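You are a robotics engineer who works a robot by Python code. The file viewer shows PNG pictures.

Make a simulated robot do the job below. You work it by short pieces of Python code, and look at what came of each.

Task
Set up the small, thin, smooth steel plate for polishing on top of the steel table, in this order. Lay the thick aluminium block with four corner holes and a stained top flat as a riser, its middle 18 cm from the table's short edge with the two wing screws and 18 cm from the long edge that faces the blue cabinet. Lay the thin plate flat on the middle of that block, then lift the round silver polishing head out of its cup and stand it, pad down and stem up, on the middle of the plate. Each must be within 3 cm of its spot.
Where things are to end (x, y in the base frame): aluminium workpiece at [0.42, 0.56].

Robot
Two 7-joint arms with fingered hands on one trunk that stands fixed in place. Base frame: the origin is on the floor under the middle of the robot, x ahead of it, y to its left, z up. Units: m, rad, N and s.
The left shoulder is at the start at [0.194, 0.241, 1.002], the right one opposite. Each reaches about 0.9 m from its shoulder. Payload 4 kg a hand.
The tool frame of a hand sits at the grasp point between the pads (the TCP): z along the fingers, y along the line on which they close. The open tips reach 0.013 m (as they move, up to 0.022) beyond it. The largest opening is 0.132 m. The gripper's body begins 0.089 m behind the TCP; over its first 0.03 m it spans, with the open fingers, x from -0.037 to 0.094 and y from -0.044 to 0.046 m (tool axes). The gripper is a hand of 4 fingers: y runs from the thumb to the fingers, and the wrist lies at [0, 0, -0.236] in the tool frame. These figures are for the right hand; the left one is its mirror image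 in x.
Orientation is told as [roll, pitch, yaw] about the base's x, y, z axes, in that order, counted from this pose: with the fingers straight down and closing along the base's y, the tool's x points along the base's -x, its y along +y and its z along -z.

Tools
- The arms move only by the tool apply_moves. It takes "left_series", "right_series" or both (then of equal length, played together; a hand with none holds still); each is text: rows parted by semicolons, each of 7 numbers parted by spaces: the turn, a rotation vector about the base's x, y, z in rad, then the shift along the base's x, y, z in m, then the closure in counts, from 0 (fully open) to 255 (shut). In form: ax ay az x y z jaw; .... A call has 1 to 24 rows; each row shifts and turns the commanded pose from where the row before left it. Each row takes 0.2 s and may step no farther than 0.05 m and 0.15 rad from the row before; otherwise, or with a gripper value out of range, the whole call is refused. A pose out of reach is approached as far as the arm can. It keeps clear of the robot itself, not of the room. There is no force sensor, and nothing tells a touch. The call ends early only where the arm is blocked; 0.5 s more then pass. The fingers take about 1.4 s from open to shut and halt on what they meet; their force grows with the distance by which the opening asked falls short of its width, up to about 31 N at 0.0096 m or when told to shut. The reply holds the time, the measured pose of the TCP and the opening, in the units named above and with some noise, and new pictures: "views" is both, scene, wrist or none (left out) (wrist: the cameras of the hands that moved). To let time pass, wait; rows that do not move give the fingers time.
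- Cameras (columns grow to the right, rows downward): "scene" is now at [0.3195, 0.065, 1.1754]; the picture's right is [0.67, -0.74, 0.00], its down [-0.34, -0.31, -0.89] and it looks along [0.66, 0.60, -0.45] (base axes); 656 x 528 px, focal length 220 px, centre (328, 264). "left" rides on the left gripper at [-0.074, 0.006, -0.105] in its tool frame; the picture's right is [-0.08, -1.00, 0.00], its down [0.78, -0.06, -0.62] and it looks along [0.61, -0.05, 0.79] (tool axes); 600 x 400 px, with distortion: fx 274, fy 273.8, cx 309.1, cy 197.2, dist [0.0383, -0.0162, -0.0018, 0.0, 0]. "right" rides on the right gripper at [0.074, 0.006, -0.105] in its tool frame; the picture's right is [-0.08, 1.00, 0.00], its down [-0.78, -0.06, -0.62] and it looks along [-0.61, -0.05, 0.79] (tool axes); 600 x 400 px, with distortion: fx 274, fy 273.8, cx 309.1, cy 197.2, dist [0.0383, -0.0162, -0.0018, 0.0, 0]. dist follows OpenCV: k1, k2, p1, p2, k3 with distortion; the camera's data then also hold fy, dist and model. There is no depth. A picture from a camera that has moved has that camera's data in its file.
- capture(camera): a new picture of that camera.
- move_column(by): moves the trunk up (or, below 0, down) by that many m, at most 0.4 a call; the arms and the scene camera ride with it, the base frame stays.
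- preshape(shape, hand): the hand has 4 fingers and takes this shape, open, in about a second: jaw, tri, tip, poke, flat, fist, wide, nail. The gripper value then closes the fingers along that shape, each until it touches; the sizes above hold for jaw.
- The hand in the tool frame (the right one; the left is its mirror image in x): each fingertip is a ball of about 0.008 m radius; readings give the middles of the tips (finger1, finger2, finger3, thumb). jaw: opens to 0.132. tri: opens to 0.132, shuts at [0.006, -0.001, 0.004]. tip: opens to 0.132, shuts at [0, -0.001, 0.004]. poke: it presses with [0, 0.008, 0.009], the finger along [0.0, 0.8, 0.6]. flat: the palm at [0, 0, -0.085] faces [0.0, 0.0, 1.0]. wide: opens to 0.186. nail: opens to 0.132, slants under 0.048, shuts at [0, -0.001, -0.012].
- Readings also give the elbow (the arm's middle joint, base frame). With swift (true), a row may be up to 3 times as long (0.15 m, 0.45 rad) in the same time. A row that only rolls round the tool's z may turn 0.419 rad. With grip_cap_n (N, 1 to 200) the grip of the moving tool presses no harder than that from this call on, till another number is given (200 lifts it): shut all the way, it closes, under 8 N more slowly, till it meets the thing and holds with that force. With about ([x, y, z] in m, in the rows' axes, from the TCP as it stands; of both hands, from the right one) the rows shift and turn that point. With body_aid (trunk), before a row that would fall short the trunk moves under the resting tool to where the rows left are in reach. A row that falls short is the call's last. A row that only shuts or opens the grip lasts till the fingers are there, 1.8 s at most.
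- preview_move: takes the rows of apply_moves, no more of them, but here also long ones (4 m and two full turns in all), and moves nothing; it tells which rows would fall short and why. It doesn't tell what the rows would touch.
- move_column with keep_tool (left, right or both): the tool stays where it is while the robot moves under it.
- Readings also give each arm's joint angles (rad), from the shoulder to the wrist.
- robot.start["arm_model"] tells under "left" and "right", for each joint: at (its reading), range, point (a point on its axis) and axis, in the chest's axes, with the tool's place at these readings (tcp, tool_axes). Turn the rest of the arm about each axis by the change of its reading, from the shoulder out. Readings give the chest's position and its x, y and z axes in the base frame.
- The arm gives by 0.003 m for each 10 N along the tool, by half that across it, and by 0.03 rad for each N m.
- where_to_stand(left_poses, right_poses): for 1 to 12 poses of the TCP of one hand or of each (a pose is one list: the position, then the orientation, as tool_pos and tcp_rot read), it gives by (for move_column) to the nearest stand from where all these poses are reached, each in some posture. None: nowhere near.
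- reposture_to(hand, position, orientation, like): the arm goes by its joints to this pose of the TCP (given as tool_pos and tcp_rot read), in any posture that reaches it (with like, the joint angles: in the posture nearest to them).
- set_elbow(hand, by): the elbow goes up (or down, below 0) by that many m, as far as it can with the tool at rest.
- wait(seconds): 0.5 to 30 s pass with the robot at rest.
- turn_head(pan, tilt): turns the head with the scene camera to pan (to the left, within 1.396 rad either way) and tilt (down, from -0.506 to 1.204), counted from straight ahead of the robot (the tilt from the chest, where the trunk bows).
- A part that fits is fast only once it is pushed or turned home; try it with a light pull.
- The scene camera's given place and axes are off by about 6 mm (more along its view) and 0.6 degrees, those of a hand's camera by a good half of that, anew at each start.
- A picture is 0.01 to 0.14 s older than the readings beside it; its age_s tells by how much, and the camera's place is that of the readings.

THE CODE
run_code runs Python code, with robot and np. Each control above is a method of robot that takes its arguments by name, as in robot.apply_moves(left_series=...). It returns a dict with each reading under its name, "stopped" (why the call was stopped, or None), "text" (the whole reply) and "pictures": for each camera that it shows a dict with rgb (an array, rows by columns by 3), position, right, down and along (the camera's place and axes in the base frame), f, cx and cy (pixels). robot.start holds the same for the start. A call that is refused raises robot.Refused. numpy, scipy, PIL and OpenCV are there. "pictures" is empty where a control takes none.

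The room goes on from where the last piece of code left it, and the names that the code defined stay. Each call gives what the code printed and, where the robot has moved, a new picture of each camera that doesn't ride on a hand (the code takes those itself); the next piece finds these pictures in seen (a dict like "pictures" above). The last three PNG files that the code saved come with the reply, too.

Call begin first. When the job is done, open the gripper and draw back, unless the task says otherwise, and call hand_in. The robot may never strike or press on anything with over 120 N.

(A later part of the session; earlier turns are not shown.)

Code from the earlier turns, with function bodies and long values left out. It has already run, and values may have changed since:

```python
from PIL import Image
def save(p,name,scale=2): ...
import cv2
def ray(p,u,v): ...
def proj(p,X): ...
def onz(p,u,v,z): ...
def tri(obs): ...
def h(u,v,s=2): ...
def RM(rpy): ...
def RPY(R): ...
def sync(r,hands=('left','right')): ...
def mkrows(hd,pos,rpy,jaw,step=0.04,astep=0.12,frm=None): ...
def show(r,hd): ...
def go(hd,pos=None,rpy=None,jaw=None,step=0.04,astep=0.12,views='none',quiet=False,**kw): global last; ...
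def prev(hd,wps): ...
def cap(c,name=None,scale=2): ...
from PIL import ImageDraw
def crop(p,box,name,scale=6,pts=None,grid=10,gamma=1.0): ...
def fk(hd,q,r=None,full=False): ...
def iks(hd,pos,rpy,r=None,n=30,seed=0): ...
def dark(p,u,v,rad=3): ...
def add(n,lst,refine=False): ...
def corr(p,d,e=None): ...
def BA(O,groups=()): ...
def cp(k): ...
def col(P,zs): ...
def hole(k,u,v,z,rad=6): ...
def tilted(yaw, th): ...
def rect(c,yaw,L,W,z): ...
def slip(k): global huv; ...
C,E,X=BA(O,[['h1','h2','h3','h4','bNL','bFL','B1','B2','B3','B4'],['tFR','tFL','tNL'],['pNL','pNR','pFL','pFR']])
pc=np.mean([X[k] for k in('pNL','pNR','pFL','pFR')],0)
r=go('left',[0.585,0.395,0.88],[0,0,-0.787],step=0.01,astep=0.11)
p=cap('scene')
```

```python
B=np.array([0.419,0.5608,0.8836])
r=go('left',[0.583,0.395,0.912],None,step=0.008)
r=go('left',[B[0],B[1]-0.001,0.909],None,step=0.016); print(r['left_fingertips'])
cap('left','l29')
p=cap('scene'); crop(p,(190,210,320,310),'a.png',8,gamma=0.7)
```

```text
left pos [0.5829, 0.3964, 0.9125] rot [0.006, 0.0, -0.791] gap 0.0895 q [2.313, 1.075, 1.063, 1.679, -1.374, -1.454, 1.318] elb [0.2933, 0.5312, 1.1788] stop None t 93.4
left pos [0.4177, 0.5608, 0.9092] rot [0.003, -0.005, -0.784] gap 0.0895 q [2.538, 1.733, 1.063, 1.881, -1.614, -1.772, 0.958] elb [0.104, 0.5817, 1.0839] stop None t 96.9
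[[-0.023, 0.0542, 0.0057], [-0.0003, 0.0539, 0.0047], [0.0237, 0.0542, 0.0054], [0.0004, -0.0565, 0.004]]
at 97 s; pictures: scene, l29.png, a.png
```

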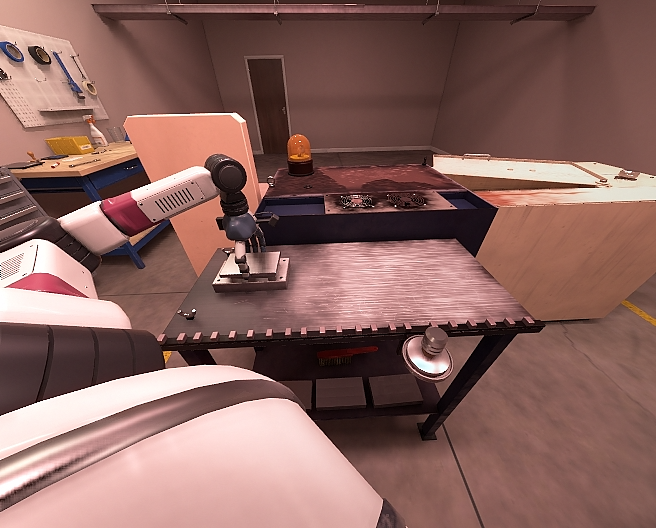

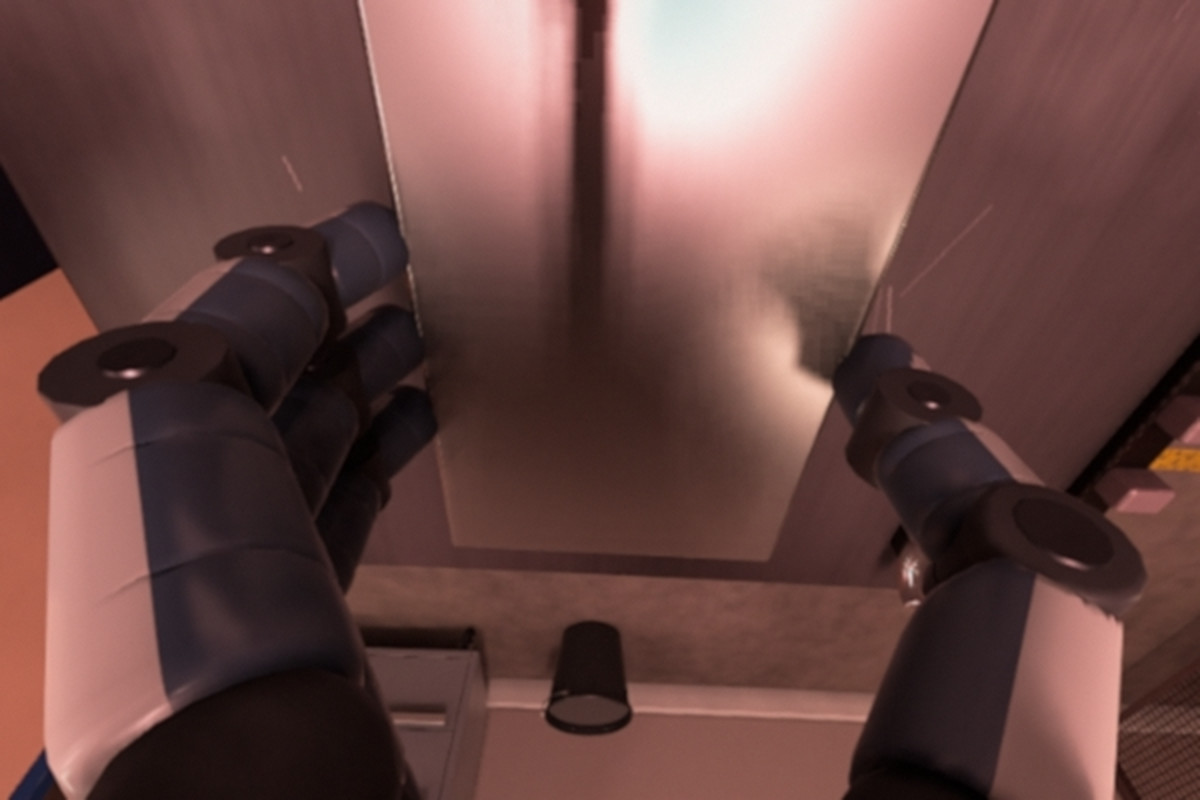

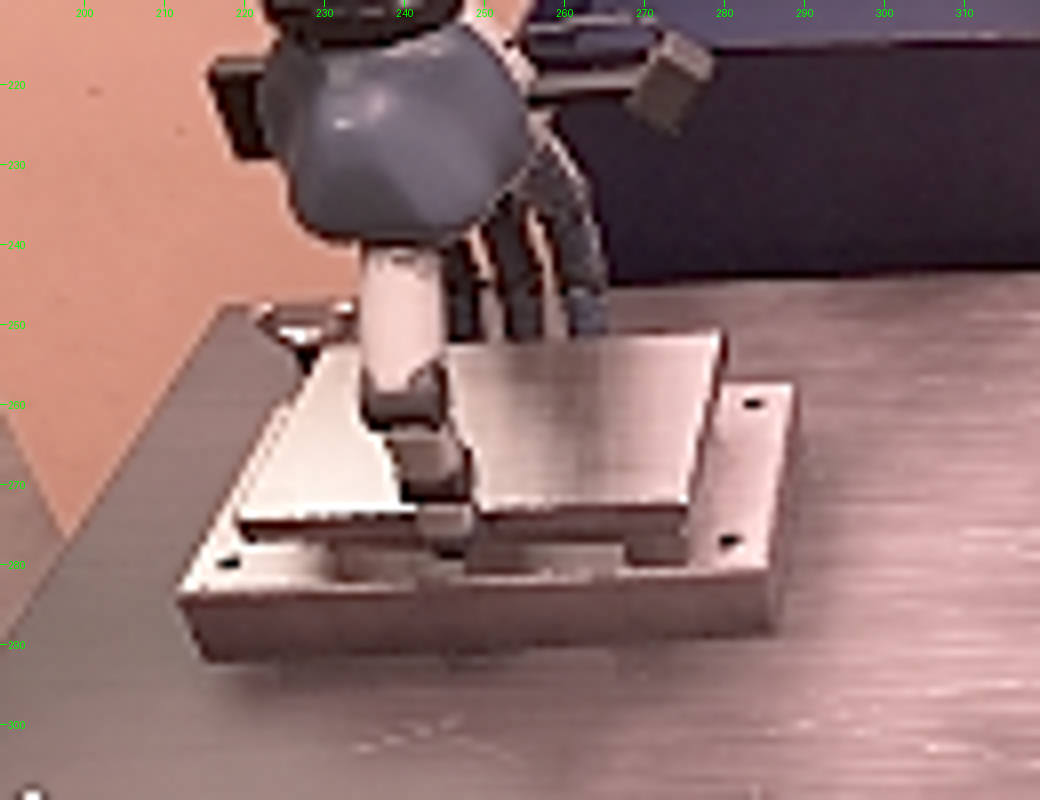

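```python
T=[B[0]+0.001,B[1]-0.001]
r=go('left',[*T,0.898],None,step=0.004)
for z in np.arange(0.896,0.886,-0.0015):
    r=go('left',[*T,z],None,quiet=True)
    print(round(z,4),r['left_tool_pos'],r['left_tcp_rot'],r['left_finger_gap'])
    if r['left_tool_pos'][2]-z>0.002: break
cap('left','l30')
p=cap('scene'); crop(p,(190,210,320,310),'a.png',8,gamma=0.7)
```

```text
left pos [0.4187, 0.5622, 0.8993] rot [0.002, -0.005, -0.785] gap 0.0895 q [2.524, 1.733, 1.042, 1.881, -1.625, -1.74, 0.958] elb [0.1064, 0.5835, 1.0824] stop None t 97.9
0.896 [0.4197, 0.5624, 0.8969] [0.002, -0.005, -0.783] 0.0892
0.8945 [0.4188, 0.5631, 0.8955] [0.002, -0.005, -0.783] 0.0892
0.893 [0.419, 0.5612, 0.894] [0.002, -0.005, -0.783] 0.0892
0.8915 [0.419, 0.5612, 0.8939] [0.004, -0.005, -0.783] 0.0892
at 100 s; pictures: scene, l30.png, a.png
```

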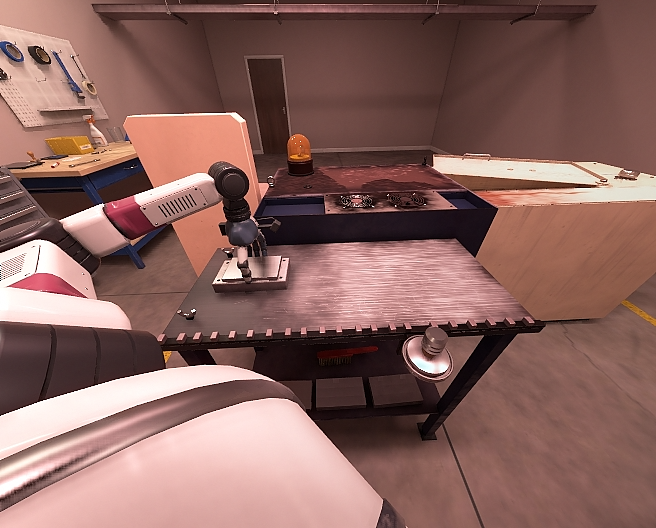

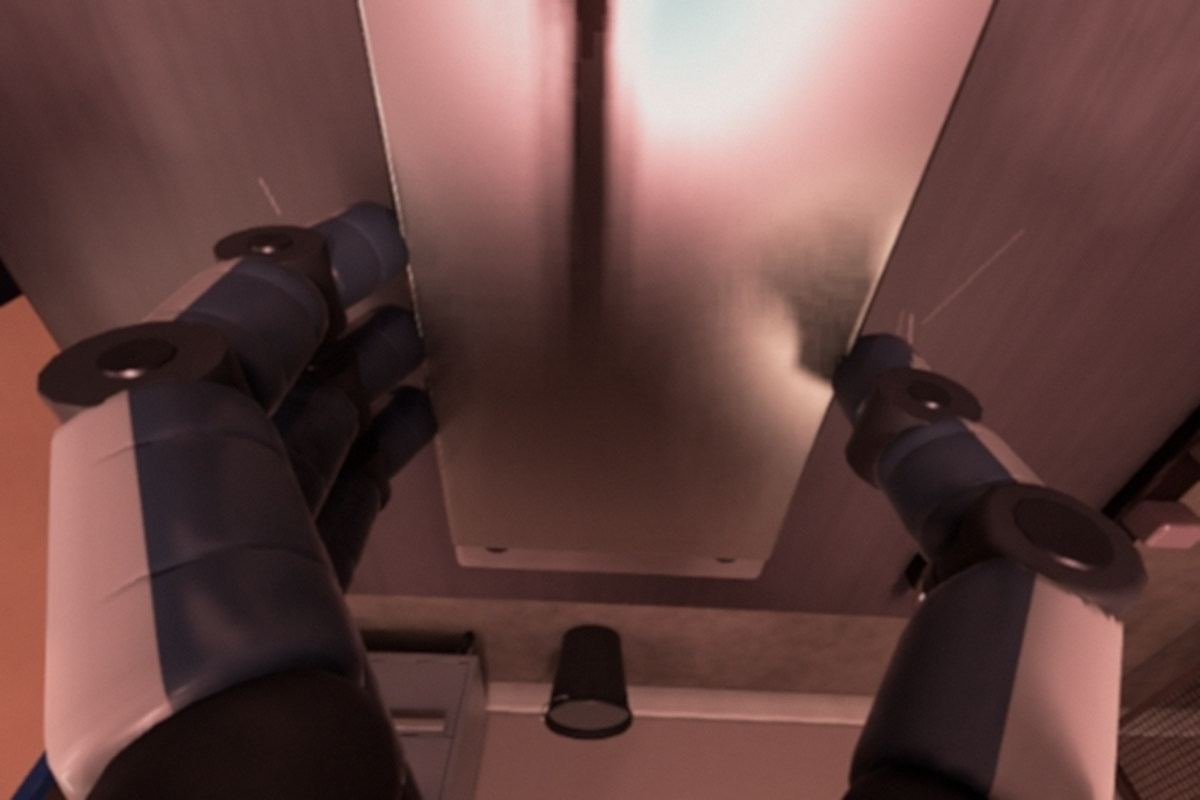

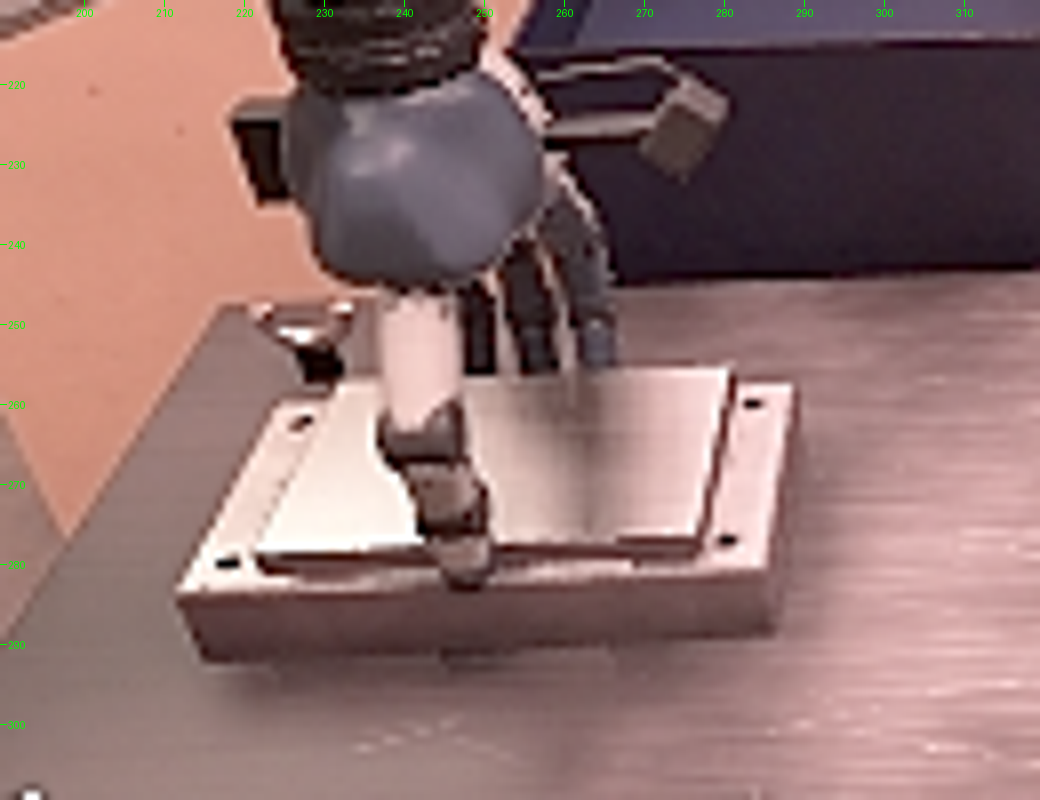

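```python
r=go('left',[*T,0.8905],None)
r=go('left',jaw=15)
r=robot.wait(seconds=0.5); last=r; show(r,'left')
r=go('left',[*T,0.94],None,step=0.012)
r=go('left',[0.46,0.52,1.0],None,step=0.03)
cap('left','l31')
p=cap('scene','s31'); crop(p,(190,210,320,310),'a.png',8,gamma=0.7)
```

```text
left pos [0.4189, 0.5611, 0.8937] rot [0.004, -0.005, -0.783] gap 0.0892 q [2.517, 1.735, 1.035, 1.881, -1.628, -1.726, 0.956] elb [0.1037, 0.5841, 1.0838] stop None t 100.4
left pos [0.4192, 0.5603, 0.8903] rot [0.004, -0.005, -0.783] gap 0.1229 q [2.512, 1.733, 1.028, 1.878, -1.63, -1.716, 0.955] elb [0.1037, 0.5841, 1.0838] stop None t 102.7
left pos [0.4191, 0.5603, 0.8905] rot [0.004, -0.005, -0.783] gap 0.1229 q [2.513, 1.735, 1.028, 1.878, -1.632, -1.716, 0.955] elb [0.1037, 0.5841, 1.0838] stop None t 103.2
left pos [0.4192, 0.561, 0.9421] rot [0.004, -0.006, -0.783] gap 0.1229 q [2.564, 1.703, 1.114, 1.859, -1.581, -1.843, 0.96] elb [0.1119, 0.5852, 1.09] stop None t 104.6
left pos [0.4599, 0.5225, 1.0008] rot [0.003, -0.005, -0.784] gap 0.1228 q [2.597, 1.508, 1.138, 1.798, -1.452, -1.874, 1.086] elb [0.1625, 0.5818, 1.1383] stop None t 105.7
at 106 s; pictures: scene, l31.png, s31.png, a.png
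```

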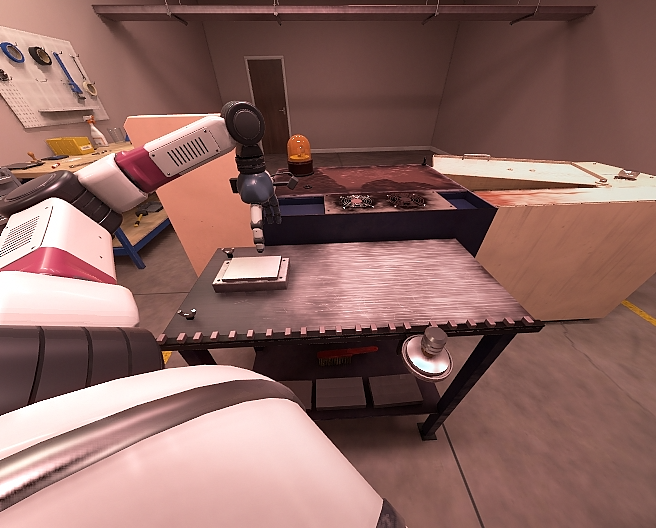

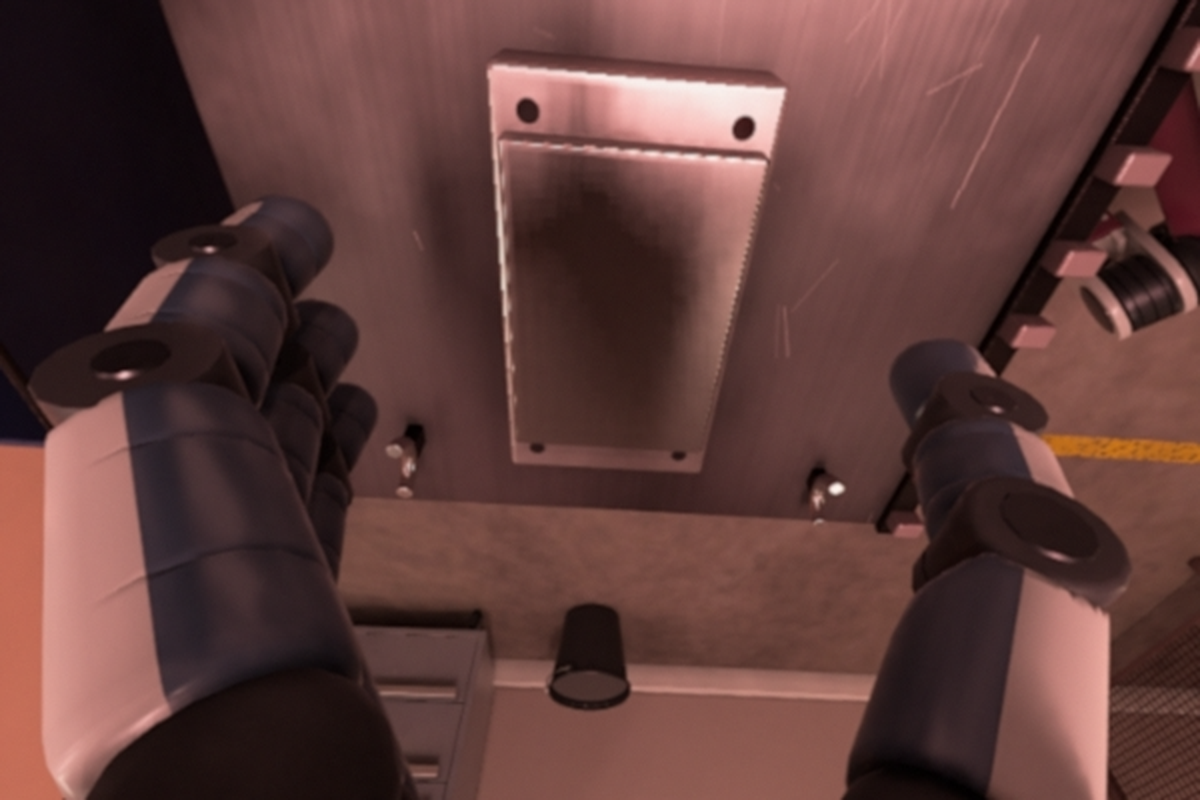

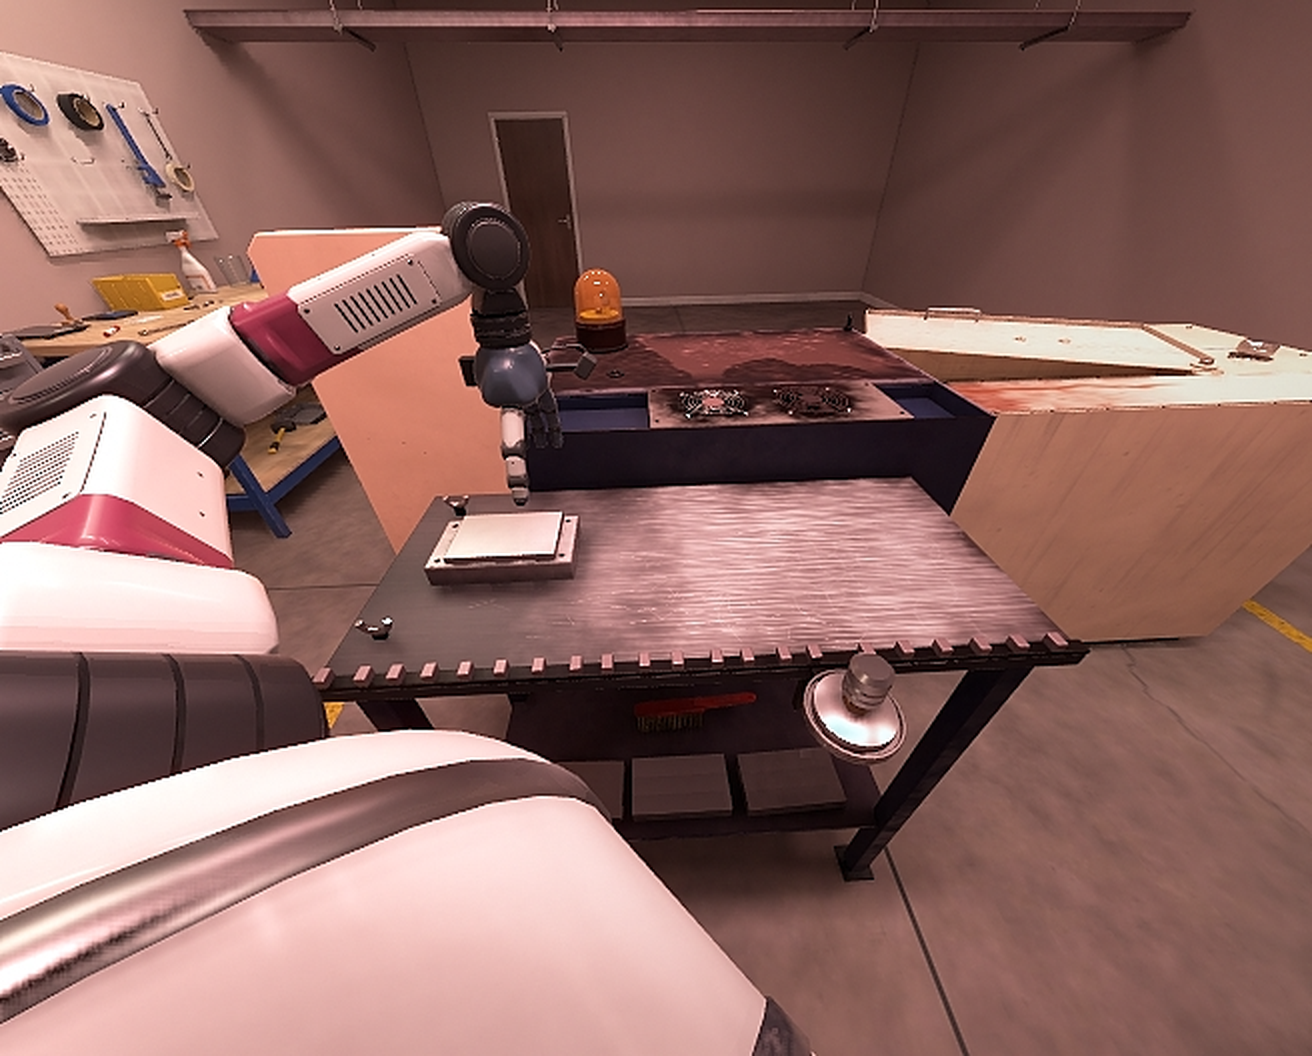

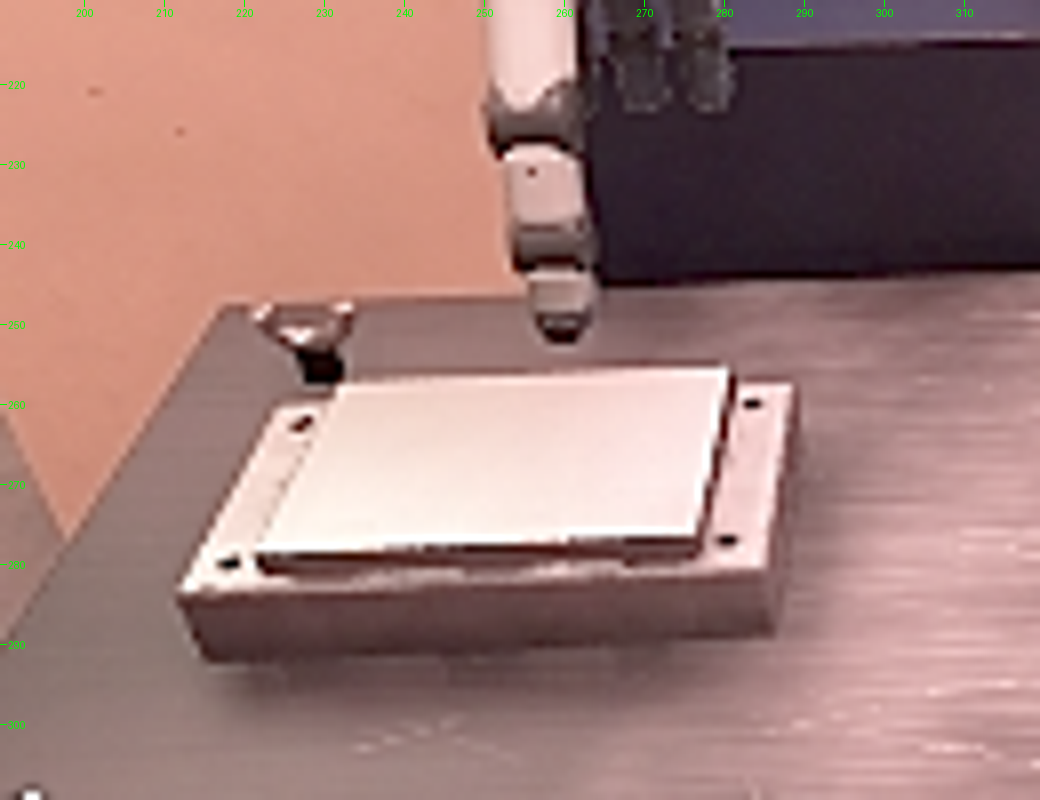

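```python
q=cp('l31')
PP=[onz(q,*h(u,v),0.893) for u,v in[(500,141),(768,161),(516,442),(701,453)]]; P2=np.mean(PP,0); print(P2,np.linalg.norm(PP[0]-PP[1]),np.linalg.norm(PP[0]-PP[2]))
H=[hole('l31',u,v,.8836,8) for u,v in[(528,110),(743,128),(537,447),(679,455)]]; print(np.mean(H,0))
sync(last,('right',))
yr=1.7
Rv=tilted(yr,0.6)
print(Rv[:,2],RPY(Rv))
prev('right',[([0.53,-0.12,1.03],[0,0,0.9]),([0.525,-0.06,0.95],Rv)])
```

```text
[0.4194 0.5606 0.893 ] 0.0973749143087872 0.14716448613368902
[0.4188 0.5611 0.8836]
[-0.0728  0.5599 -0.8253] [ 0.  -0.6  1.7]
every row is in reach
right fingertips at the last pose, as now bent (base frame): [[0.453, -0.085, 0.934], [0.451, -0.066, 0.947], [0.449, -0.047, 0.96], [0.599, -0.047, 0.947]]
at 106 s; pictures: scene
```

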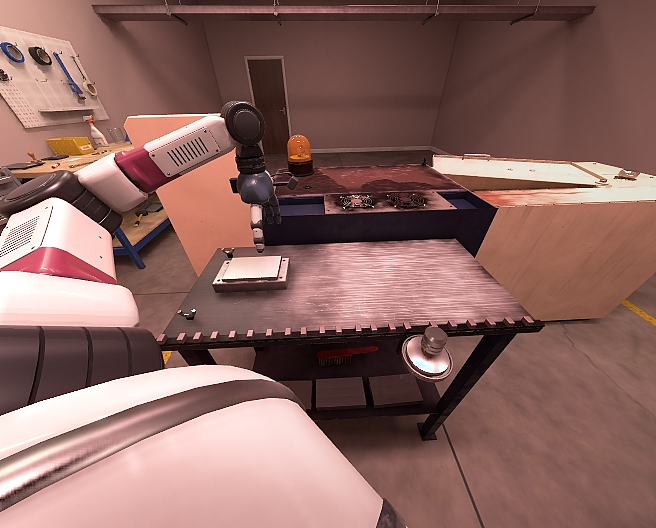

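```python
go('right',[0.53,-0.12,1.03],[0,0,0.9])
go('right',[0.525,-0.06,0.95],Rv)
go('right',[0.525,-0.05,0.90],Rv,step=0.02)
p=cap('right','r32',2)
```

```text
right pos [0.5304, -0.1187, 1.0311] rot [0.002, 0.001, 0.902] gap 0.1317 q [2.487, 0.541, 1.197, 1.805, -1.037, -1.449, -1.347] elb [0.371, -0.3957, 1.2884] stop None t 107.8
right pos [0.5242, -0.0586, 0.952] rot [0.002, -0.6, 1.697] gap 0.1317 q [2.072, 0.784, 1.379, 1.925, -1.049, -1.005, -2.278] elb [0.3749, -0.462, 1.166] stop None t 110.1
right pos [0.5237, -0.0495, 0.9015] rot [0.002, -0.6, 1.697] gap 0.1317 q [2.005, 0.752, 1.316, 1.925, -1.121, -0.906, -2.279] elb [0.3867, -0.4532, 1.1484] stop None t 111.2
at 111 s; pictures: scene, r32.png
```

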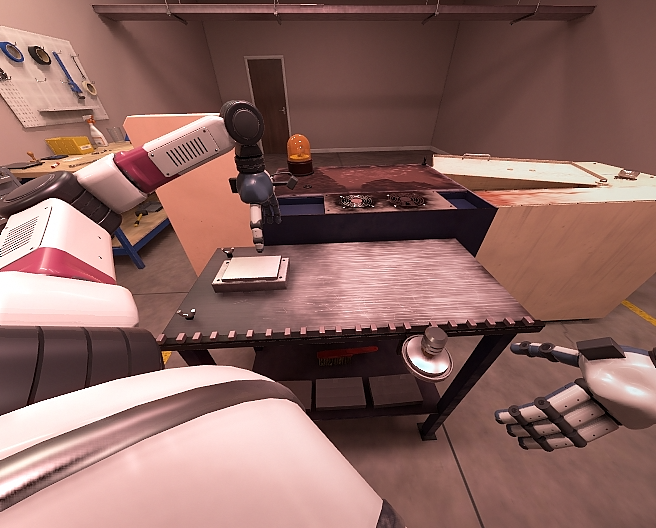

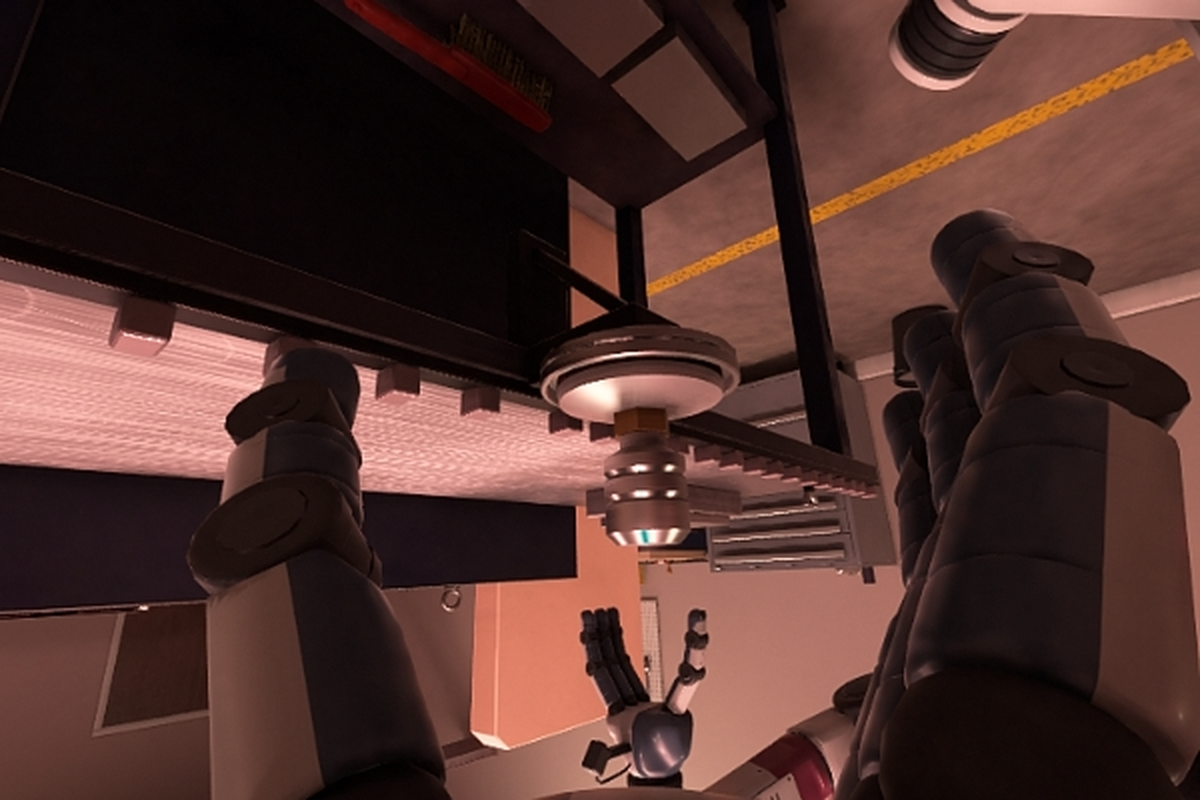

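```python
st=X['stem']
def rectify(q,c,name,W=0.08,z0=0.82,z1=0.96,res=0.00015,gamma=0.6):
    d=np.array(c)[:2]-q['position'][:2]; d/=np.linalg.norm(d); s=np.array([d[1],-d[0],0])
    xs=np.arange(-W,W,res); zs=np.arange(z1,z0,-res)
    G=np.array([c[0],c[1],0])+xs[None,:,None]*s+zs[:,None,None]*np.array([0,0,1.])
    Xc=G-q['position']; cc=np.stack([Xc@q['right'],Xc@q['down'],Xc@q['along']],-1)
    x=cc[...,0]/cc[...,2];y=cc[...,1]/cc[...,2]; k1,k2,p1,p2,k3=q.get('dist',np.zeros(5)); r2=x*x+y*y; rad=1+k1*r2+k2*r2*r2
    u=q['f']*(x*rad+2*p1*x*y)+q['cx']; v=q.get('fy',q['f'])*(y*rad+p1*(r2+2*y*y))+q['cy']
    im=cv2.remap((255*(q['rgb']/255.)**gamma).astype(np.uint8),u.astype(np.float32),v.astype(np.float32),cv2.INTER_CUBIC)
    im=Image.fromarray(im); dr=ImageDraw.Draw(im)
    for z in np.arange(z0,z1,0.01):
        yy=(z1-z)/res; dr.line([0,yy,20,yy],fill=(0,255,0)); dr.text((22,yy-5),'%.2f'%z,fill=(0,255,0)); dr.line([W/res-4,yy,W/res+4,yy],fill=(0,255,255))
    for xx in np.arange(-W,W,0.01):
        dr.line([(xx+W)/res,0,(xx+W)/res,15],fill=(0,255,0)); dr.text(((xx+W)/res-10,17),'%.2f'%xx,fill=(0,255,0))
    im.save(name); print(q['position'],s)
rectify(cp('r32'),st,'a.png')
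```

```text
[ 0.5375 -0.1694  0.9472] [0.9926 0.1214 0.    ]
at 111 s; pictures: a.png
```

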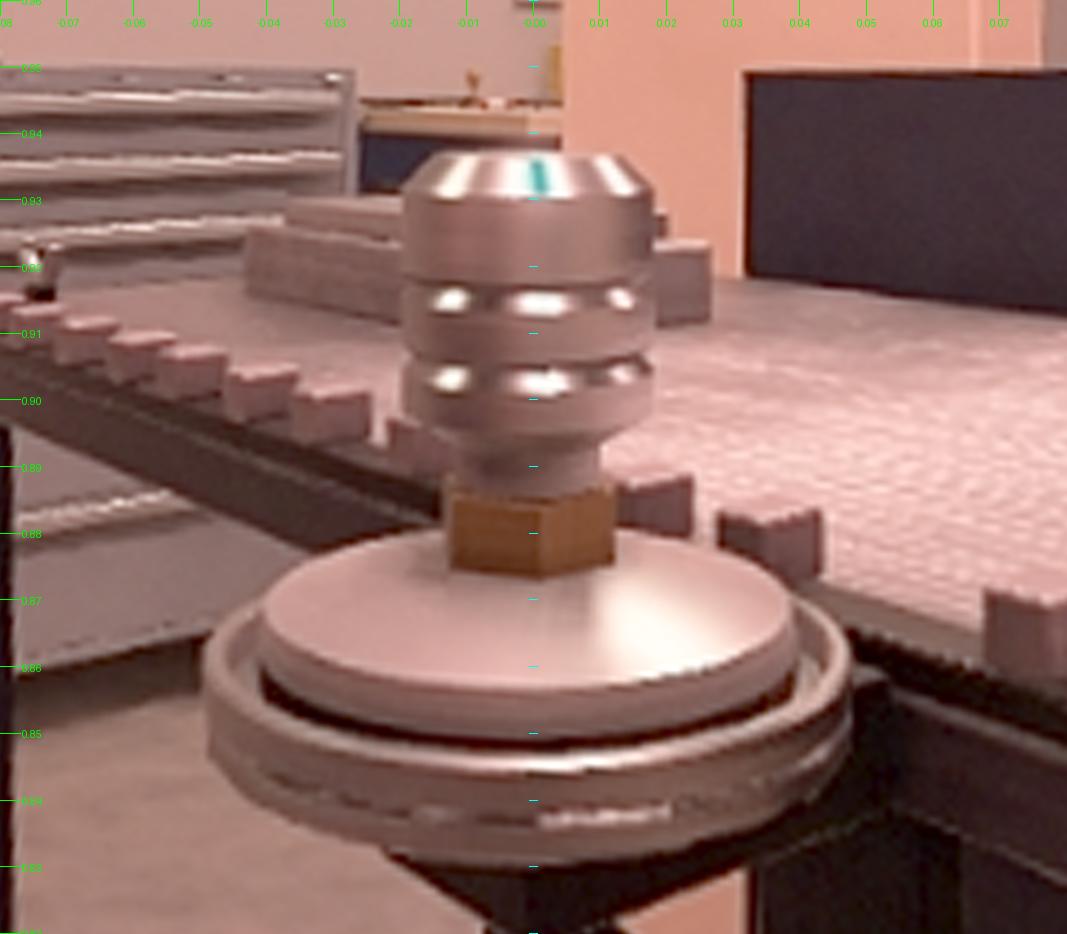

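```python
go('right',[0.535,-0.115,0.90],Rv,step=0.02)
sync(last,('left',))
prev('left',[([0.55,0.3,1.02],None),([*st[:2],1.0],None),([*st[:2],0.913],None),([*st[:2],0.98],None),([0.55,0.3,0.98],None),([*P2[:2],0.98],None),([*P2[:2],0.95],None)])
```

```text
right pos [0.5331, -0.1146, 0.9006] rot [0.001, -0.602, 1.698] gap 0.1317 q [2.0, 0.902, 1.328, 1.909, -1.065, -0.995, -2.443] elb [0.3532, -0.491, 1.1384] stop None t 112.4
every row is in reach
left fingertips at the last pose, as now bent (base frame): [[0.485, 0.593, 0.945], [0.469, 0.61, 0.945], [0.453, 0.626, 0.945], [0.369, 0.509, 0.946]]
at 112 s; pictures: scene
```

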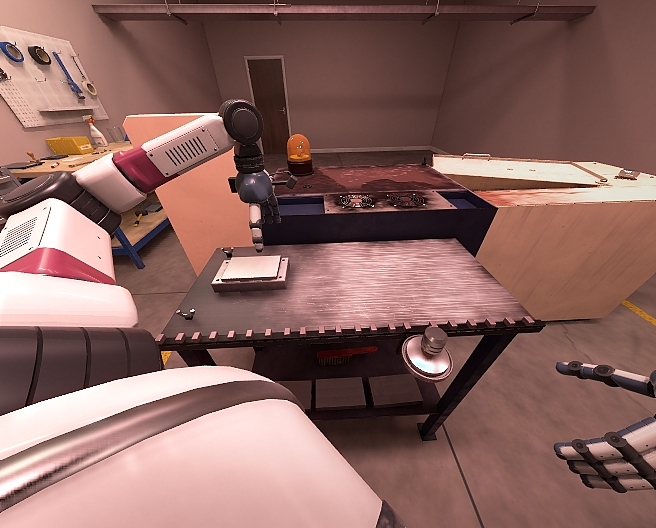

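```python
yh=-0.785
go('left',[0.55,0.3,1.02],[0,0,yh])
go('left',[*st[:2],1.0],None,jaw=70,step=0.03)
cap('left','l33')
go('left',[*st[:2],0.965],None,step=0.015)
cap('left','l34'); cap('right','r34')
def circ(c,r,z,n=12): return [np.array([c[0]+r*np.cos(a),c[1]+r*np.sin(a),z]) for a in np.arange(n)*2*np.pi/n]
for k in('l33','l34'): crop(cp(k),(0,0,600,400),k+'.png',2,pts=circ(st,.0135,.936)+circ(st,.04,.868),grid=50)
```

```text
left pos [0.5488, 0.299, 1.021] rot [0.006, -0.001, -0.784] gap 0.1228 q [2.426, 0.953, 1.22, 1.799, -1.223, -1.632, 1.583] elb [0.3088, 0.5032, 1.2283] stop None t 114.3
left pos [0.507, 0.0824, 0.9999] rot [0.004, 0.001, -0.784] gap 0.0945 q [2.363, 0.492, 1.3, 1.881, -1.133, -1.436, 2.082] elb [0.3964, 0.377, 1.2663] stop None t 116.4
left pos [0.5066, 0.0828, 0.9648] rot [0.002, -0.001, -0.787] gap 0.0945 q [2.328, 0.489, 1.25, 1.918, -1.185, -1.363, 2.103] elb [0.4007, 0.3759, 1.2559] stop None t 117.3
at 117 s; pictures: scene, r34.png, l33.png, l34.png
```

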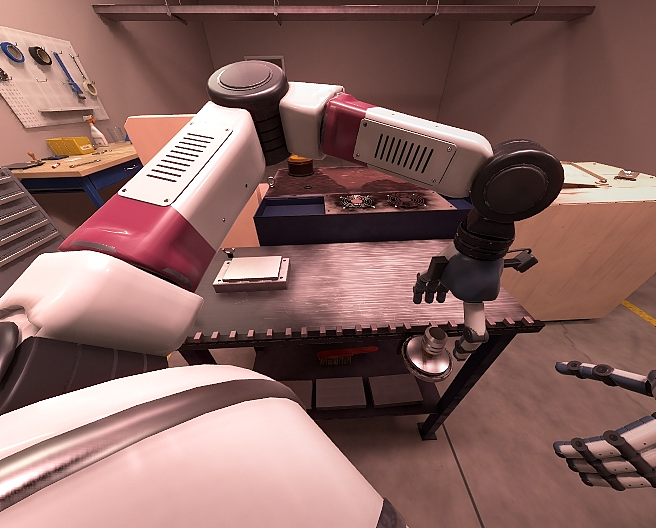

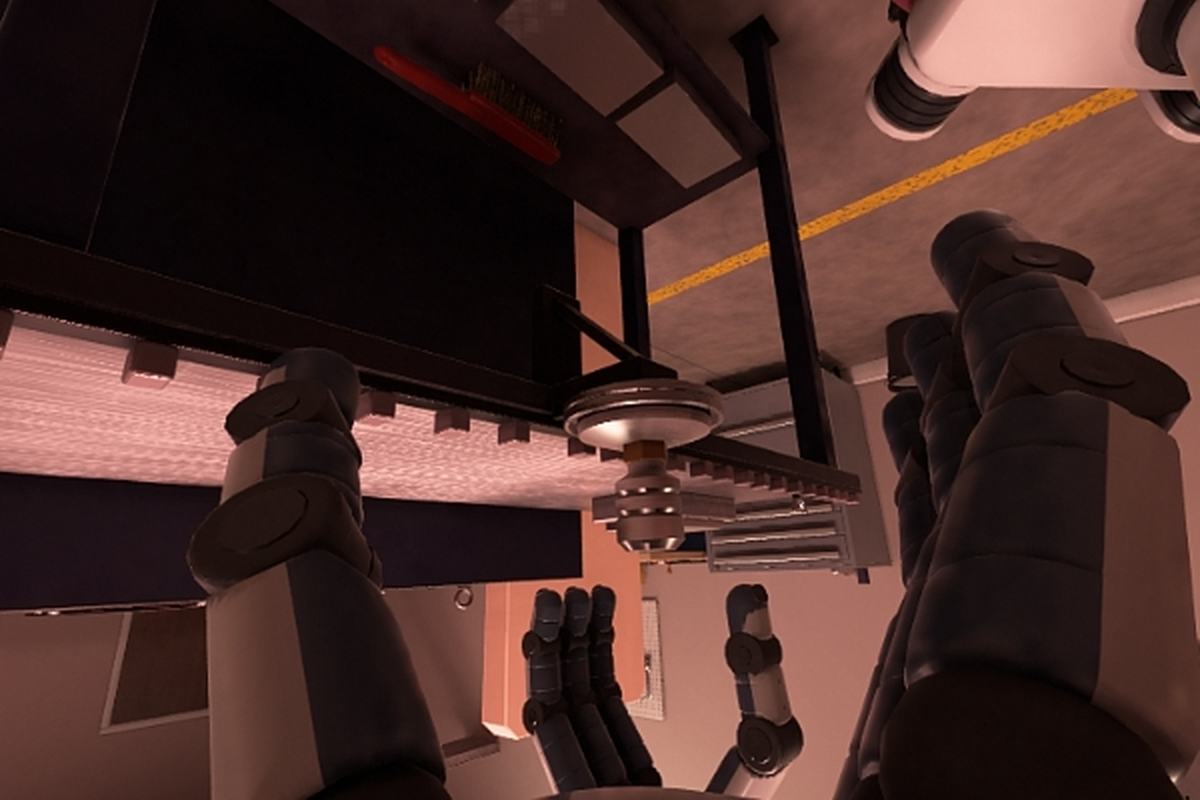

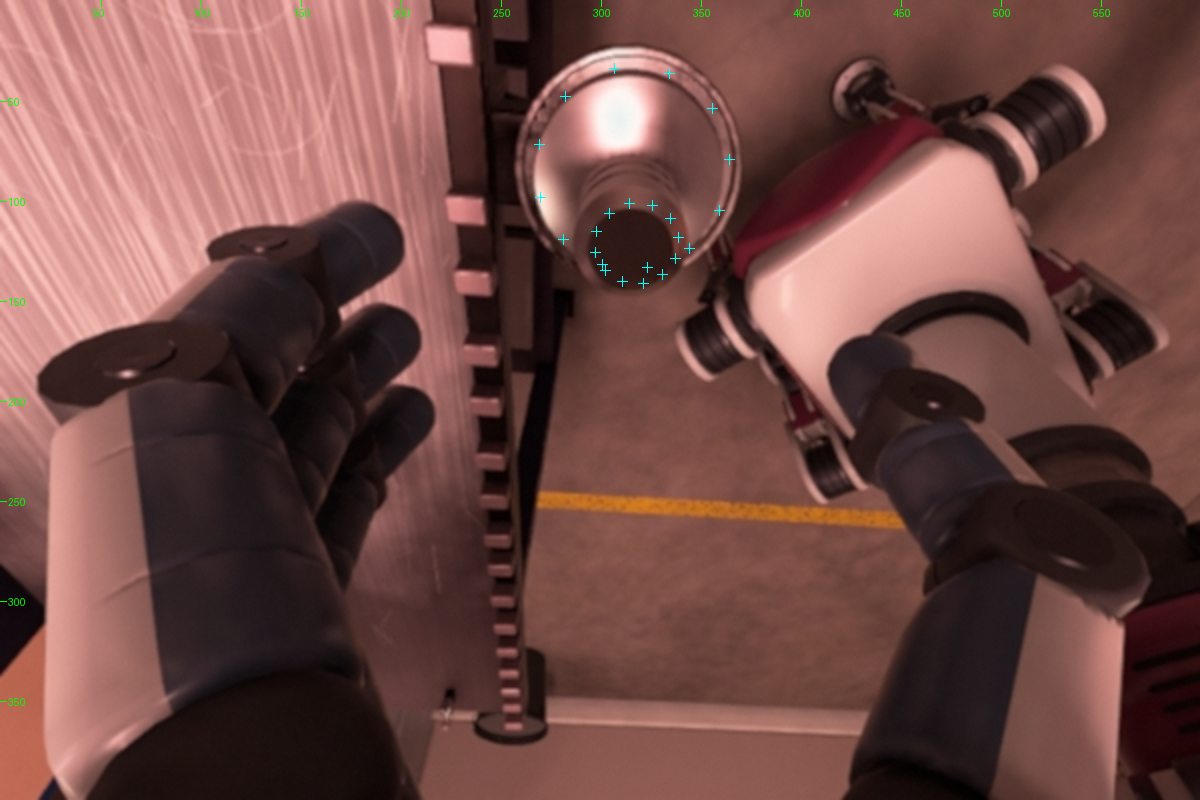

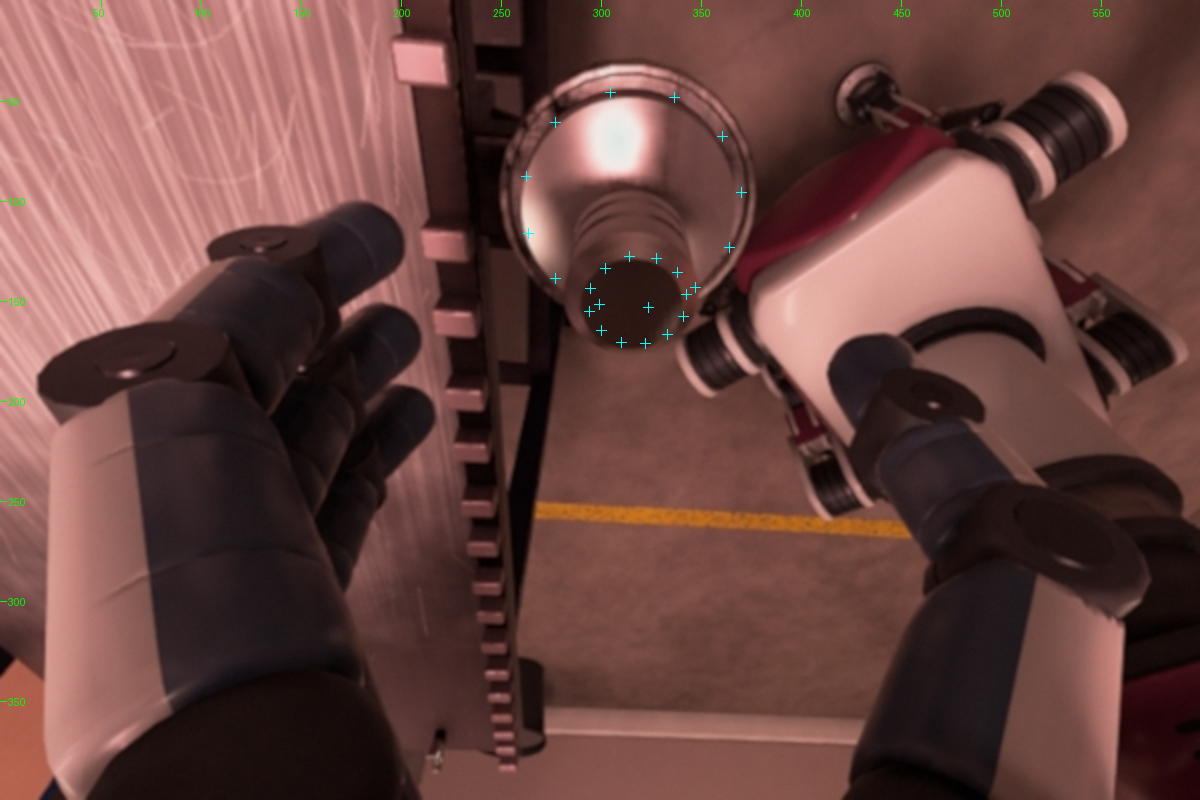

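```python
sp=np.mean([onz(cp('l33'),*h(630,247),0.9354),onz(cp('l34'),*h(633,301),0.9354)],0); print(sp)
sync(last,('left',))
G=(sp[:2]+st[:2])/2
r=go('left',[*G,0.911],[0,0,yh],step=0.011)
r=go('left',jaw=150); print(r['left_fingertips'])
cap('left','l35'); cap('right','r35'); rectify(cp('r35'),st,'a.png',z1=0.99,res=0.0002)
```

```text
[0.5076 0.0828 0.9354]
left pos [0.5082, 0.0813, 0.9104] rot [0.0, -0.002, -0.784] gap 0.0945 q [2.267, 0.48, 1.197, 1.955, -1.285, -1.285, 2.15] elb [0.4135, 0.3755, 1.2282] stop None t 118.8
left pos [0.5078, 0.0813, 0.9103] rot [0.0, -0.002, -0.784] gap 0.0531 q [2.265, 0.48, 1.196, 1.955, -1.283, -1.285, 2.15] elb [0.4135, 0.3755, 1.2282] stop None t 120.5
[[-0.0226, 0.0354, 0.0054], [0.0005, 0.0343, 0.0056], [0.0229, 0.0347, 0.0053], [0.0002, -0.036, 0.0026]]
[ 0.5477 -0.2348  0.9469] [0.9917 0.1282 0.    ]
at 120 s; pictures: scene, l35.png, r35.png, a.png
```

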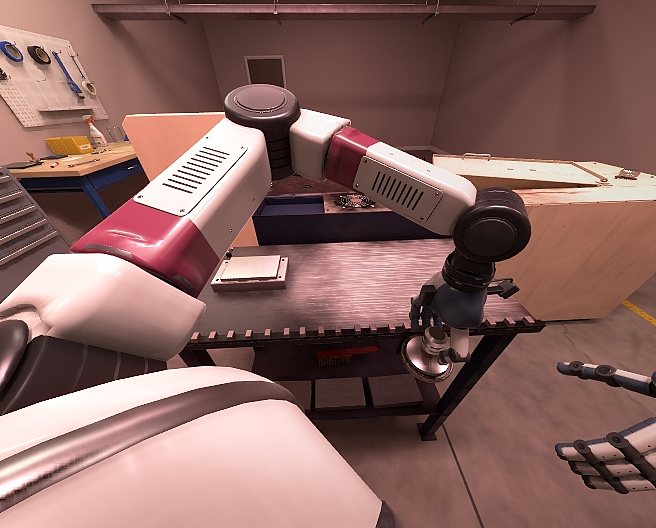

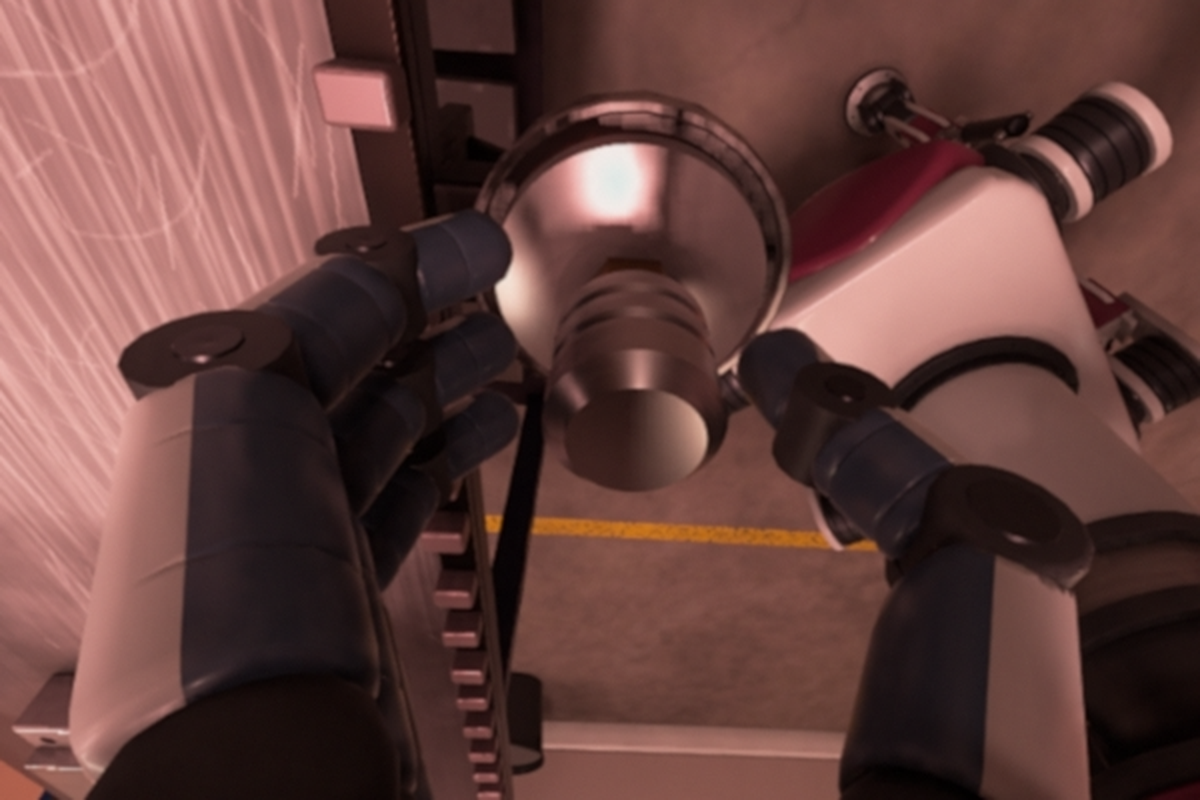

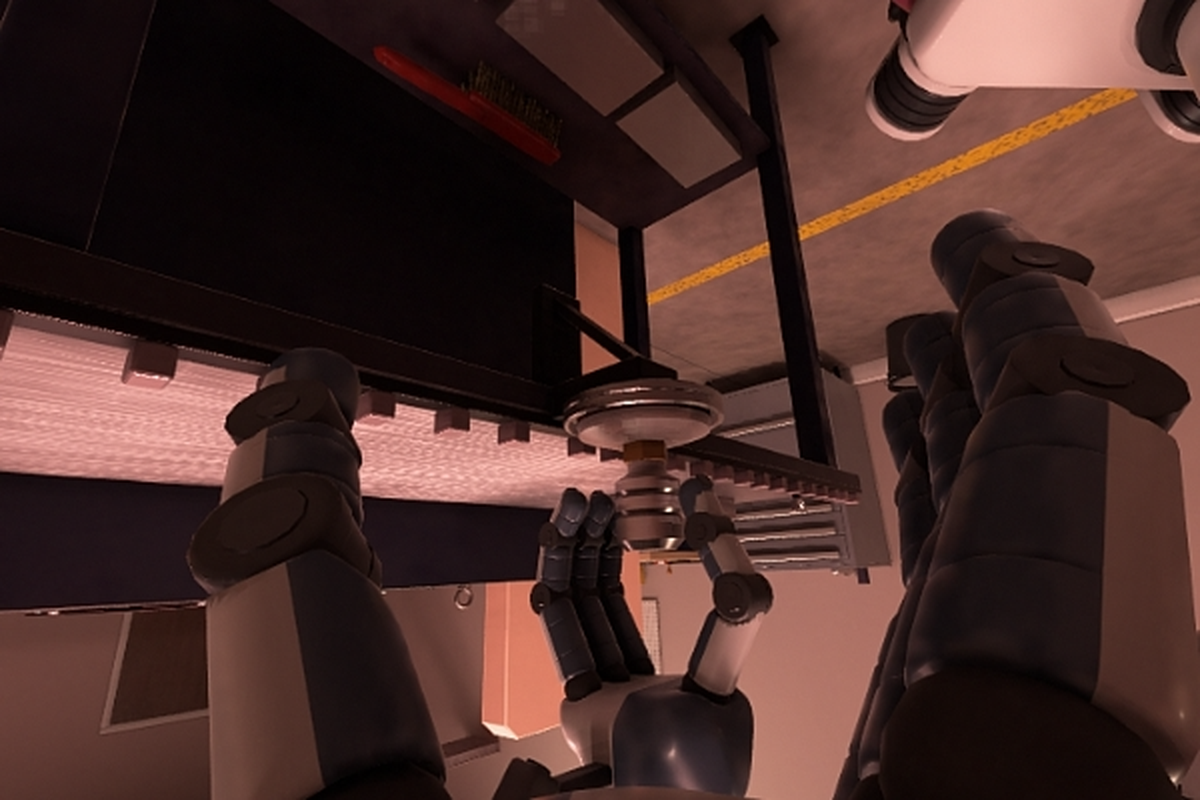

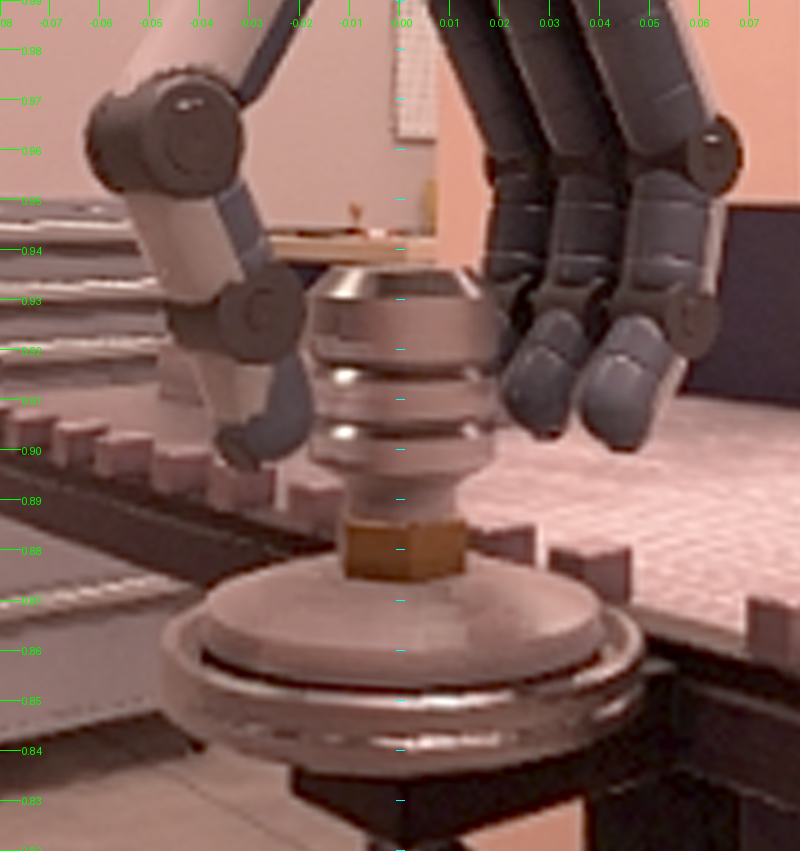

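```python
r=go('left',jaw=255)
r=robot.wait(seconds=1.0); last=r; show(r,'left'); print(r['left_fingertips'])
cap('left','l36'); cap('right','r36'); rectify(cp('r36'),st,'a.png',z1=0.99,res=0.0002)
```

```text
left pos [0.5079, 0.0813, 0.9103] rot [0.0, -0.002, -0.784] gap 0.029 q [2.265, 0.48, 1.196, 1.955, -1.283, -1.285, 2.15] elb [0.4135, 0.3755, 1.2282] stop None t 122.2
left pos [0.5079, 0.0817, 0.9104] rot [0.0, -0.002, -0.784] gap 0.0222 q [2.265, 0.482, 1.196, 1.955, -1.283, -1.285, 2.149] elb [0.4135, 0.3755, 1.2282] stop None t 123.2
[[-0.0227, 0.004, 0.0048], [-0.0001, 0.0234, 0.0047], [0.0228, 0.0087, 0.006], [-0.0003, -0.0276, 0.0031]]
[ 0.5477 -0.2347  0.9469] [0.9917 0.1282 0.    ]
at 123 s; pictures: scene, l36.png, r36.png, a.png
```

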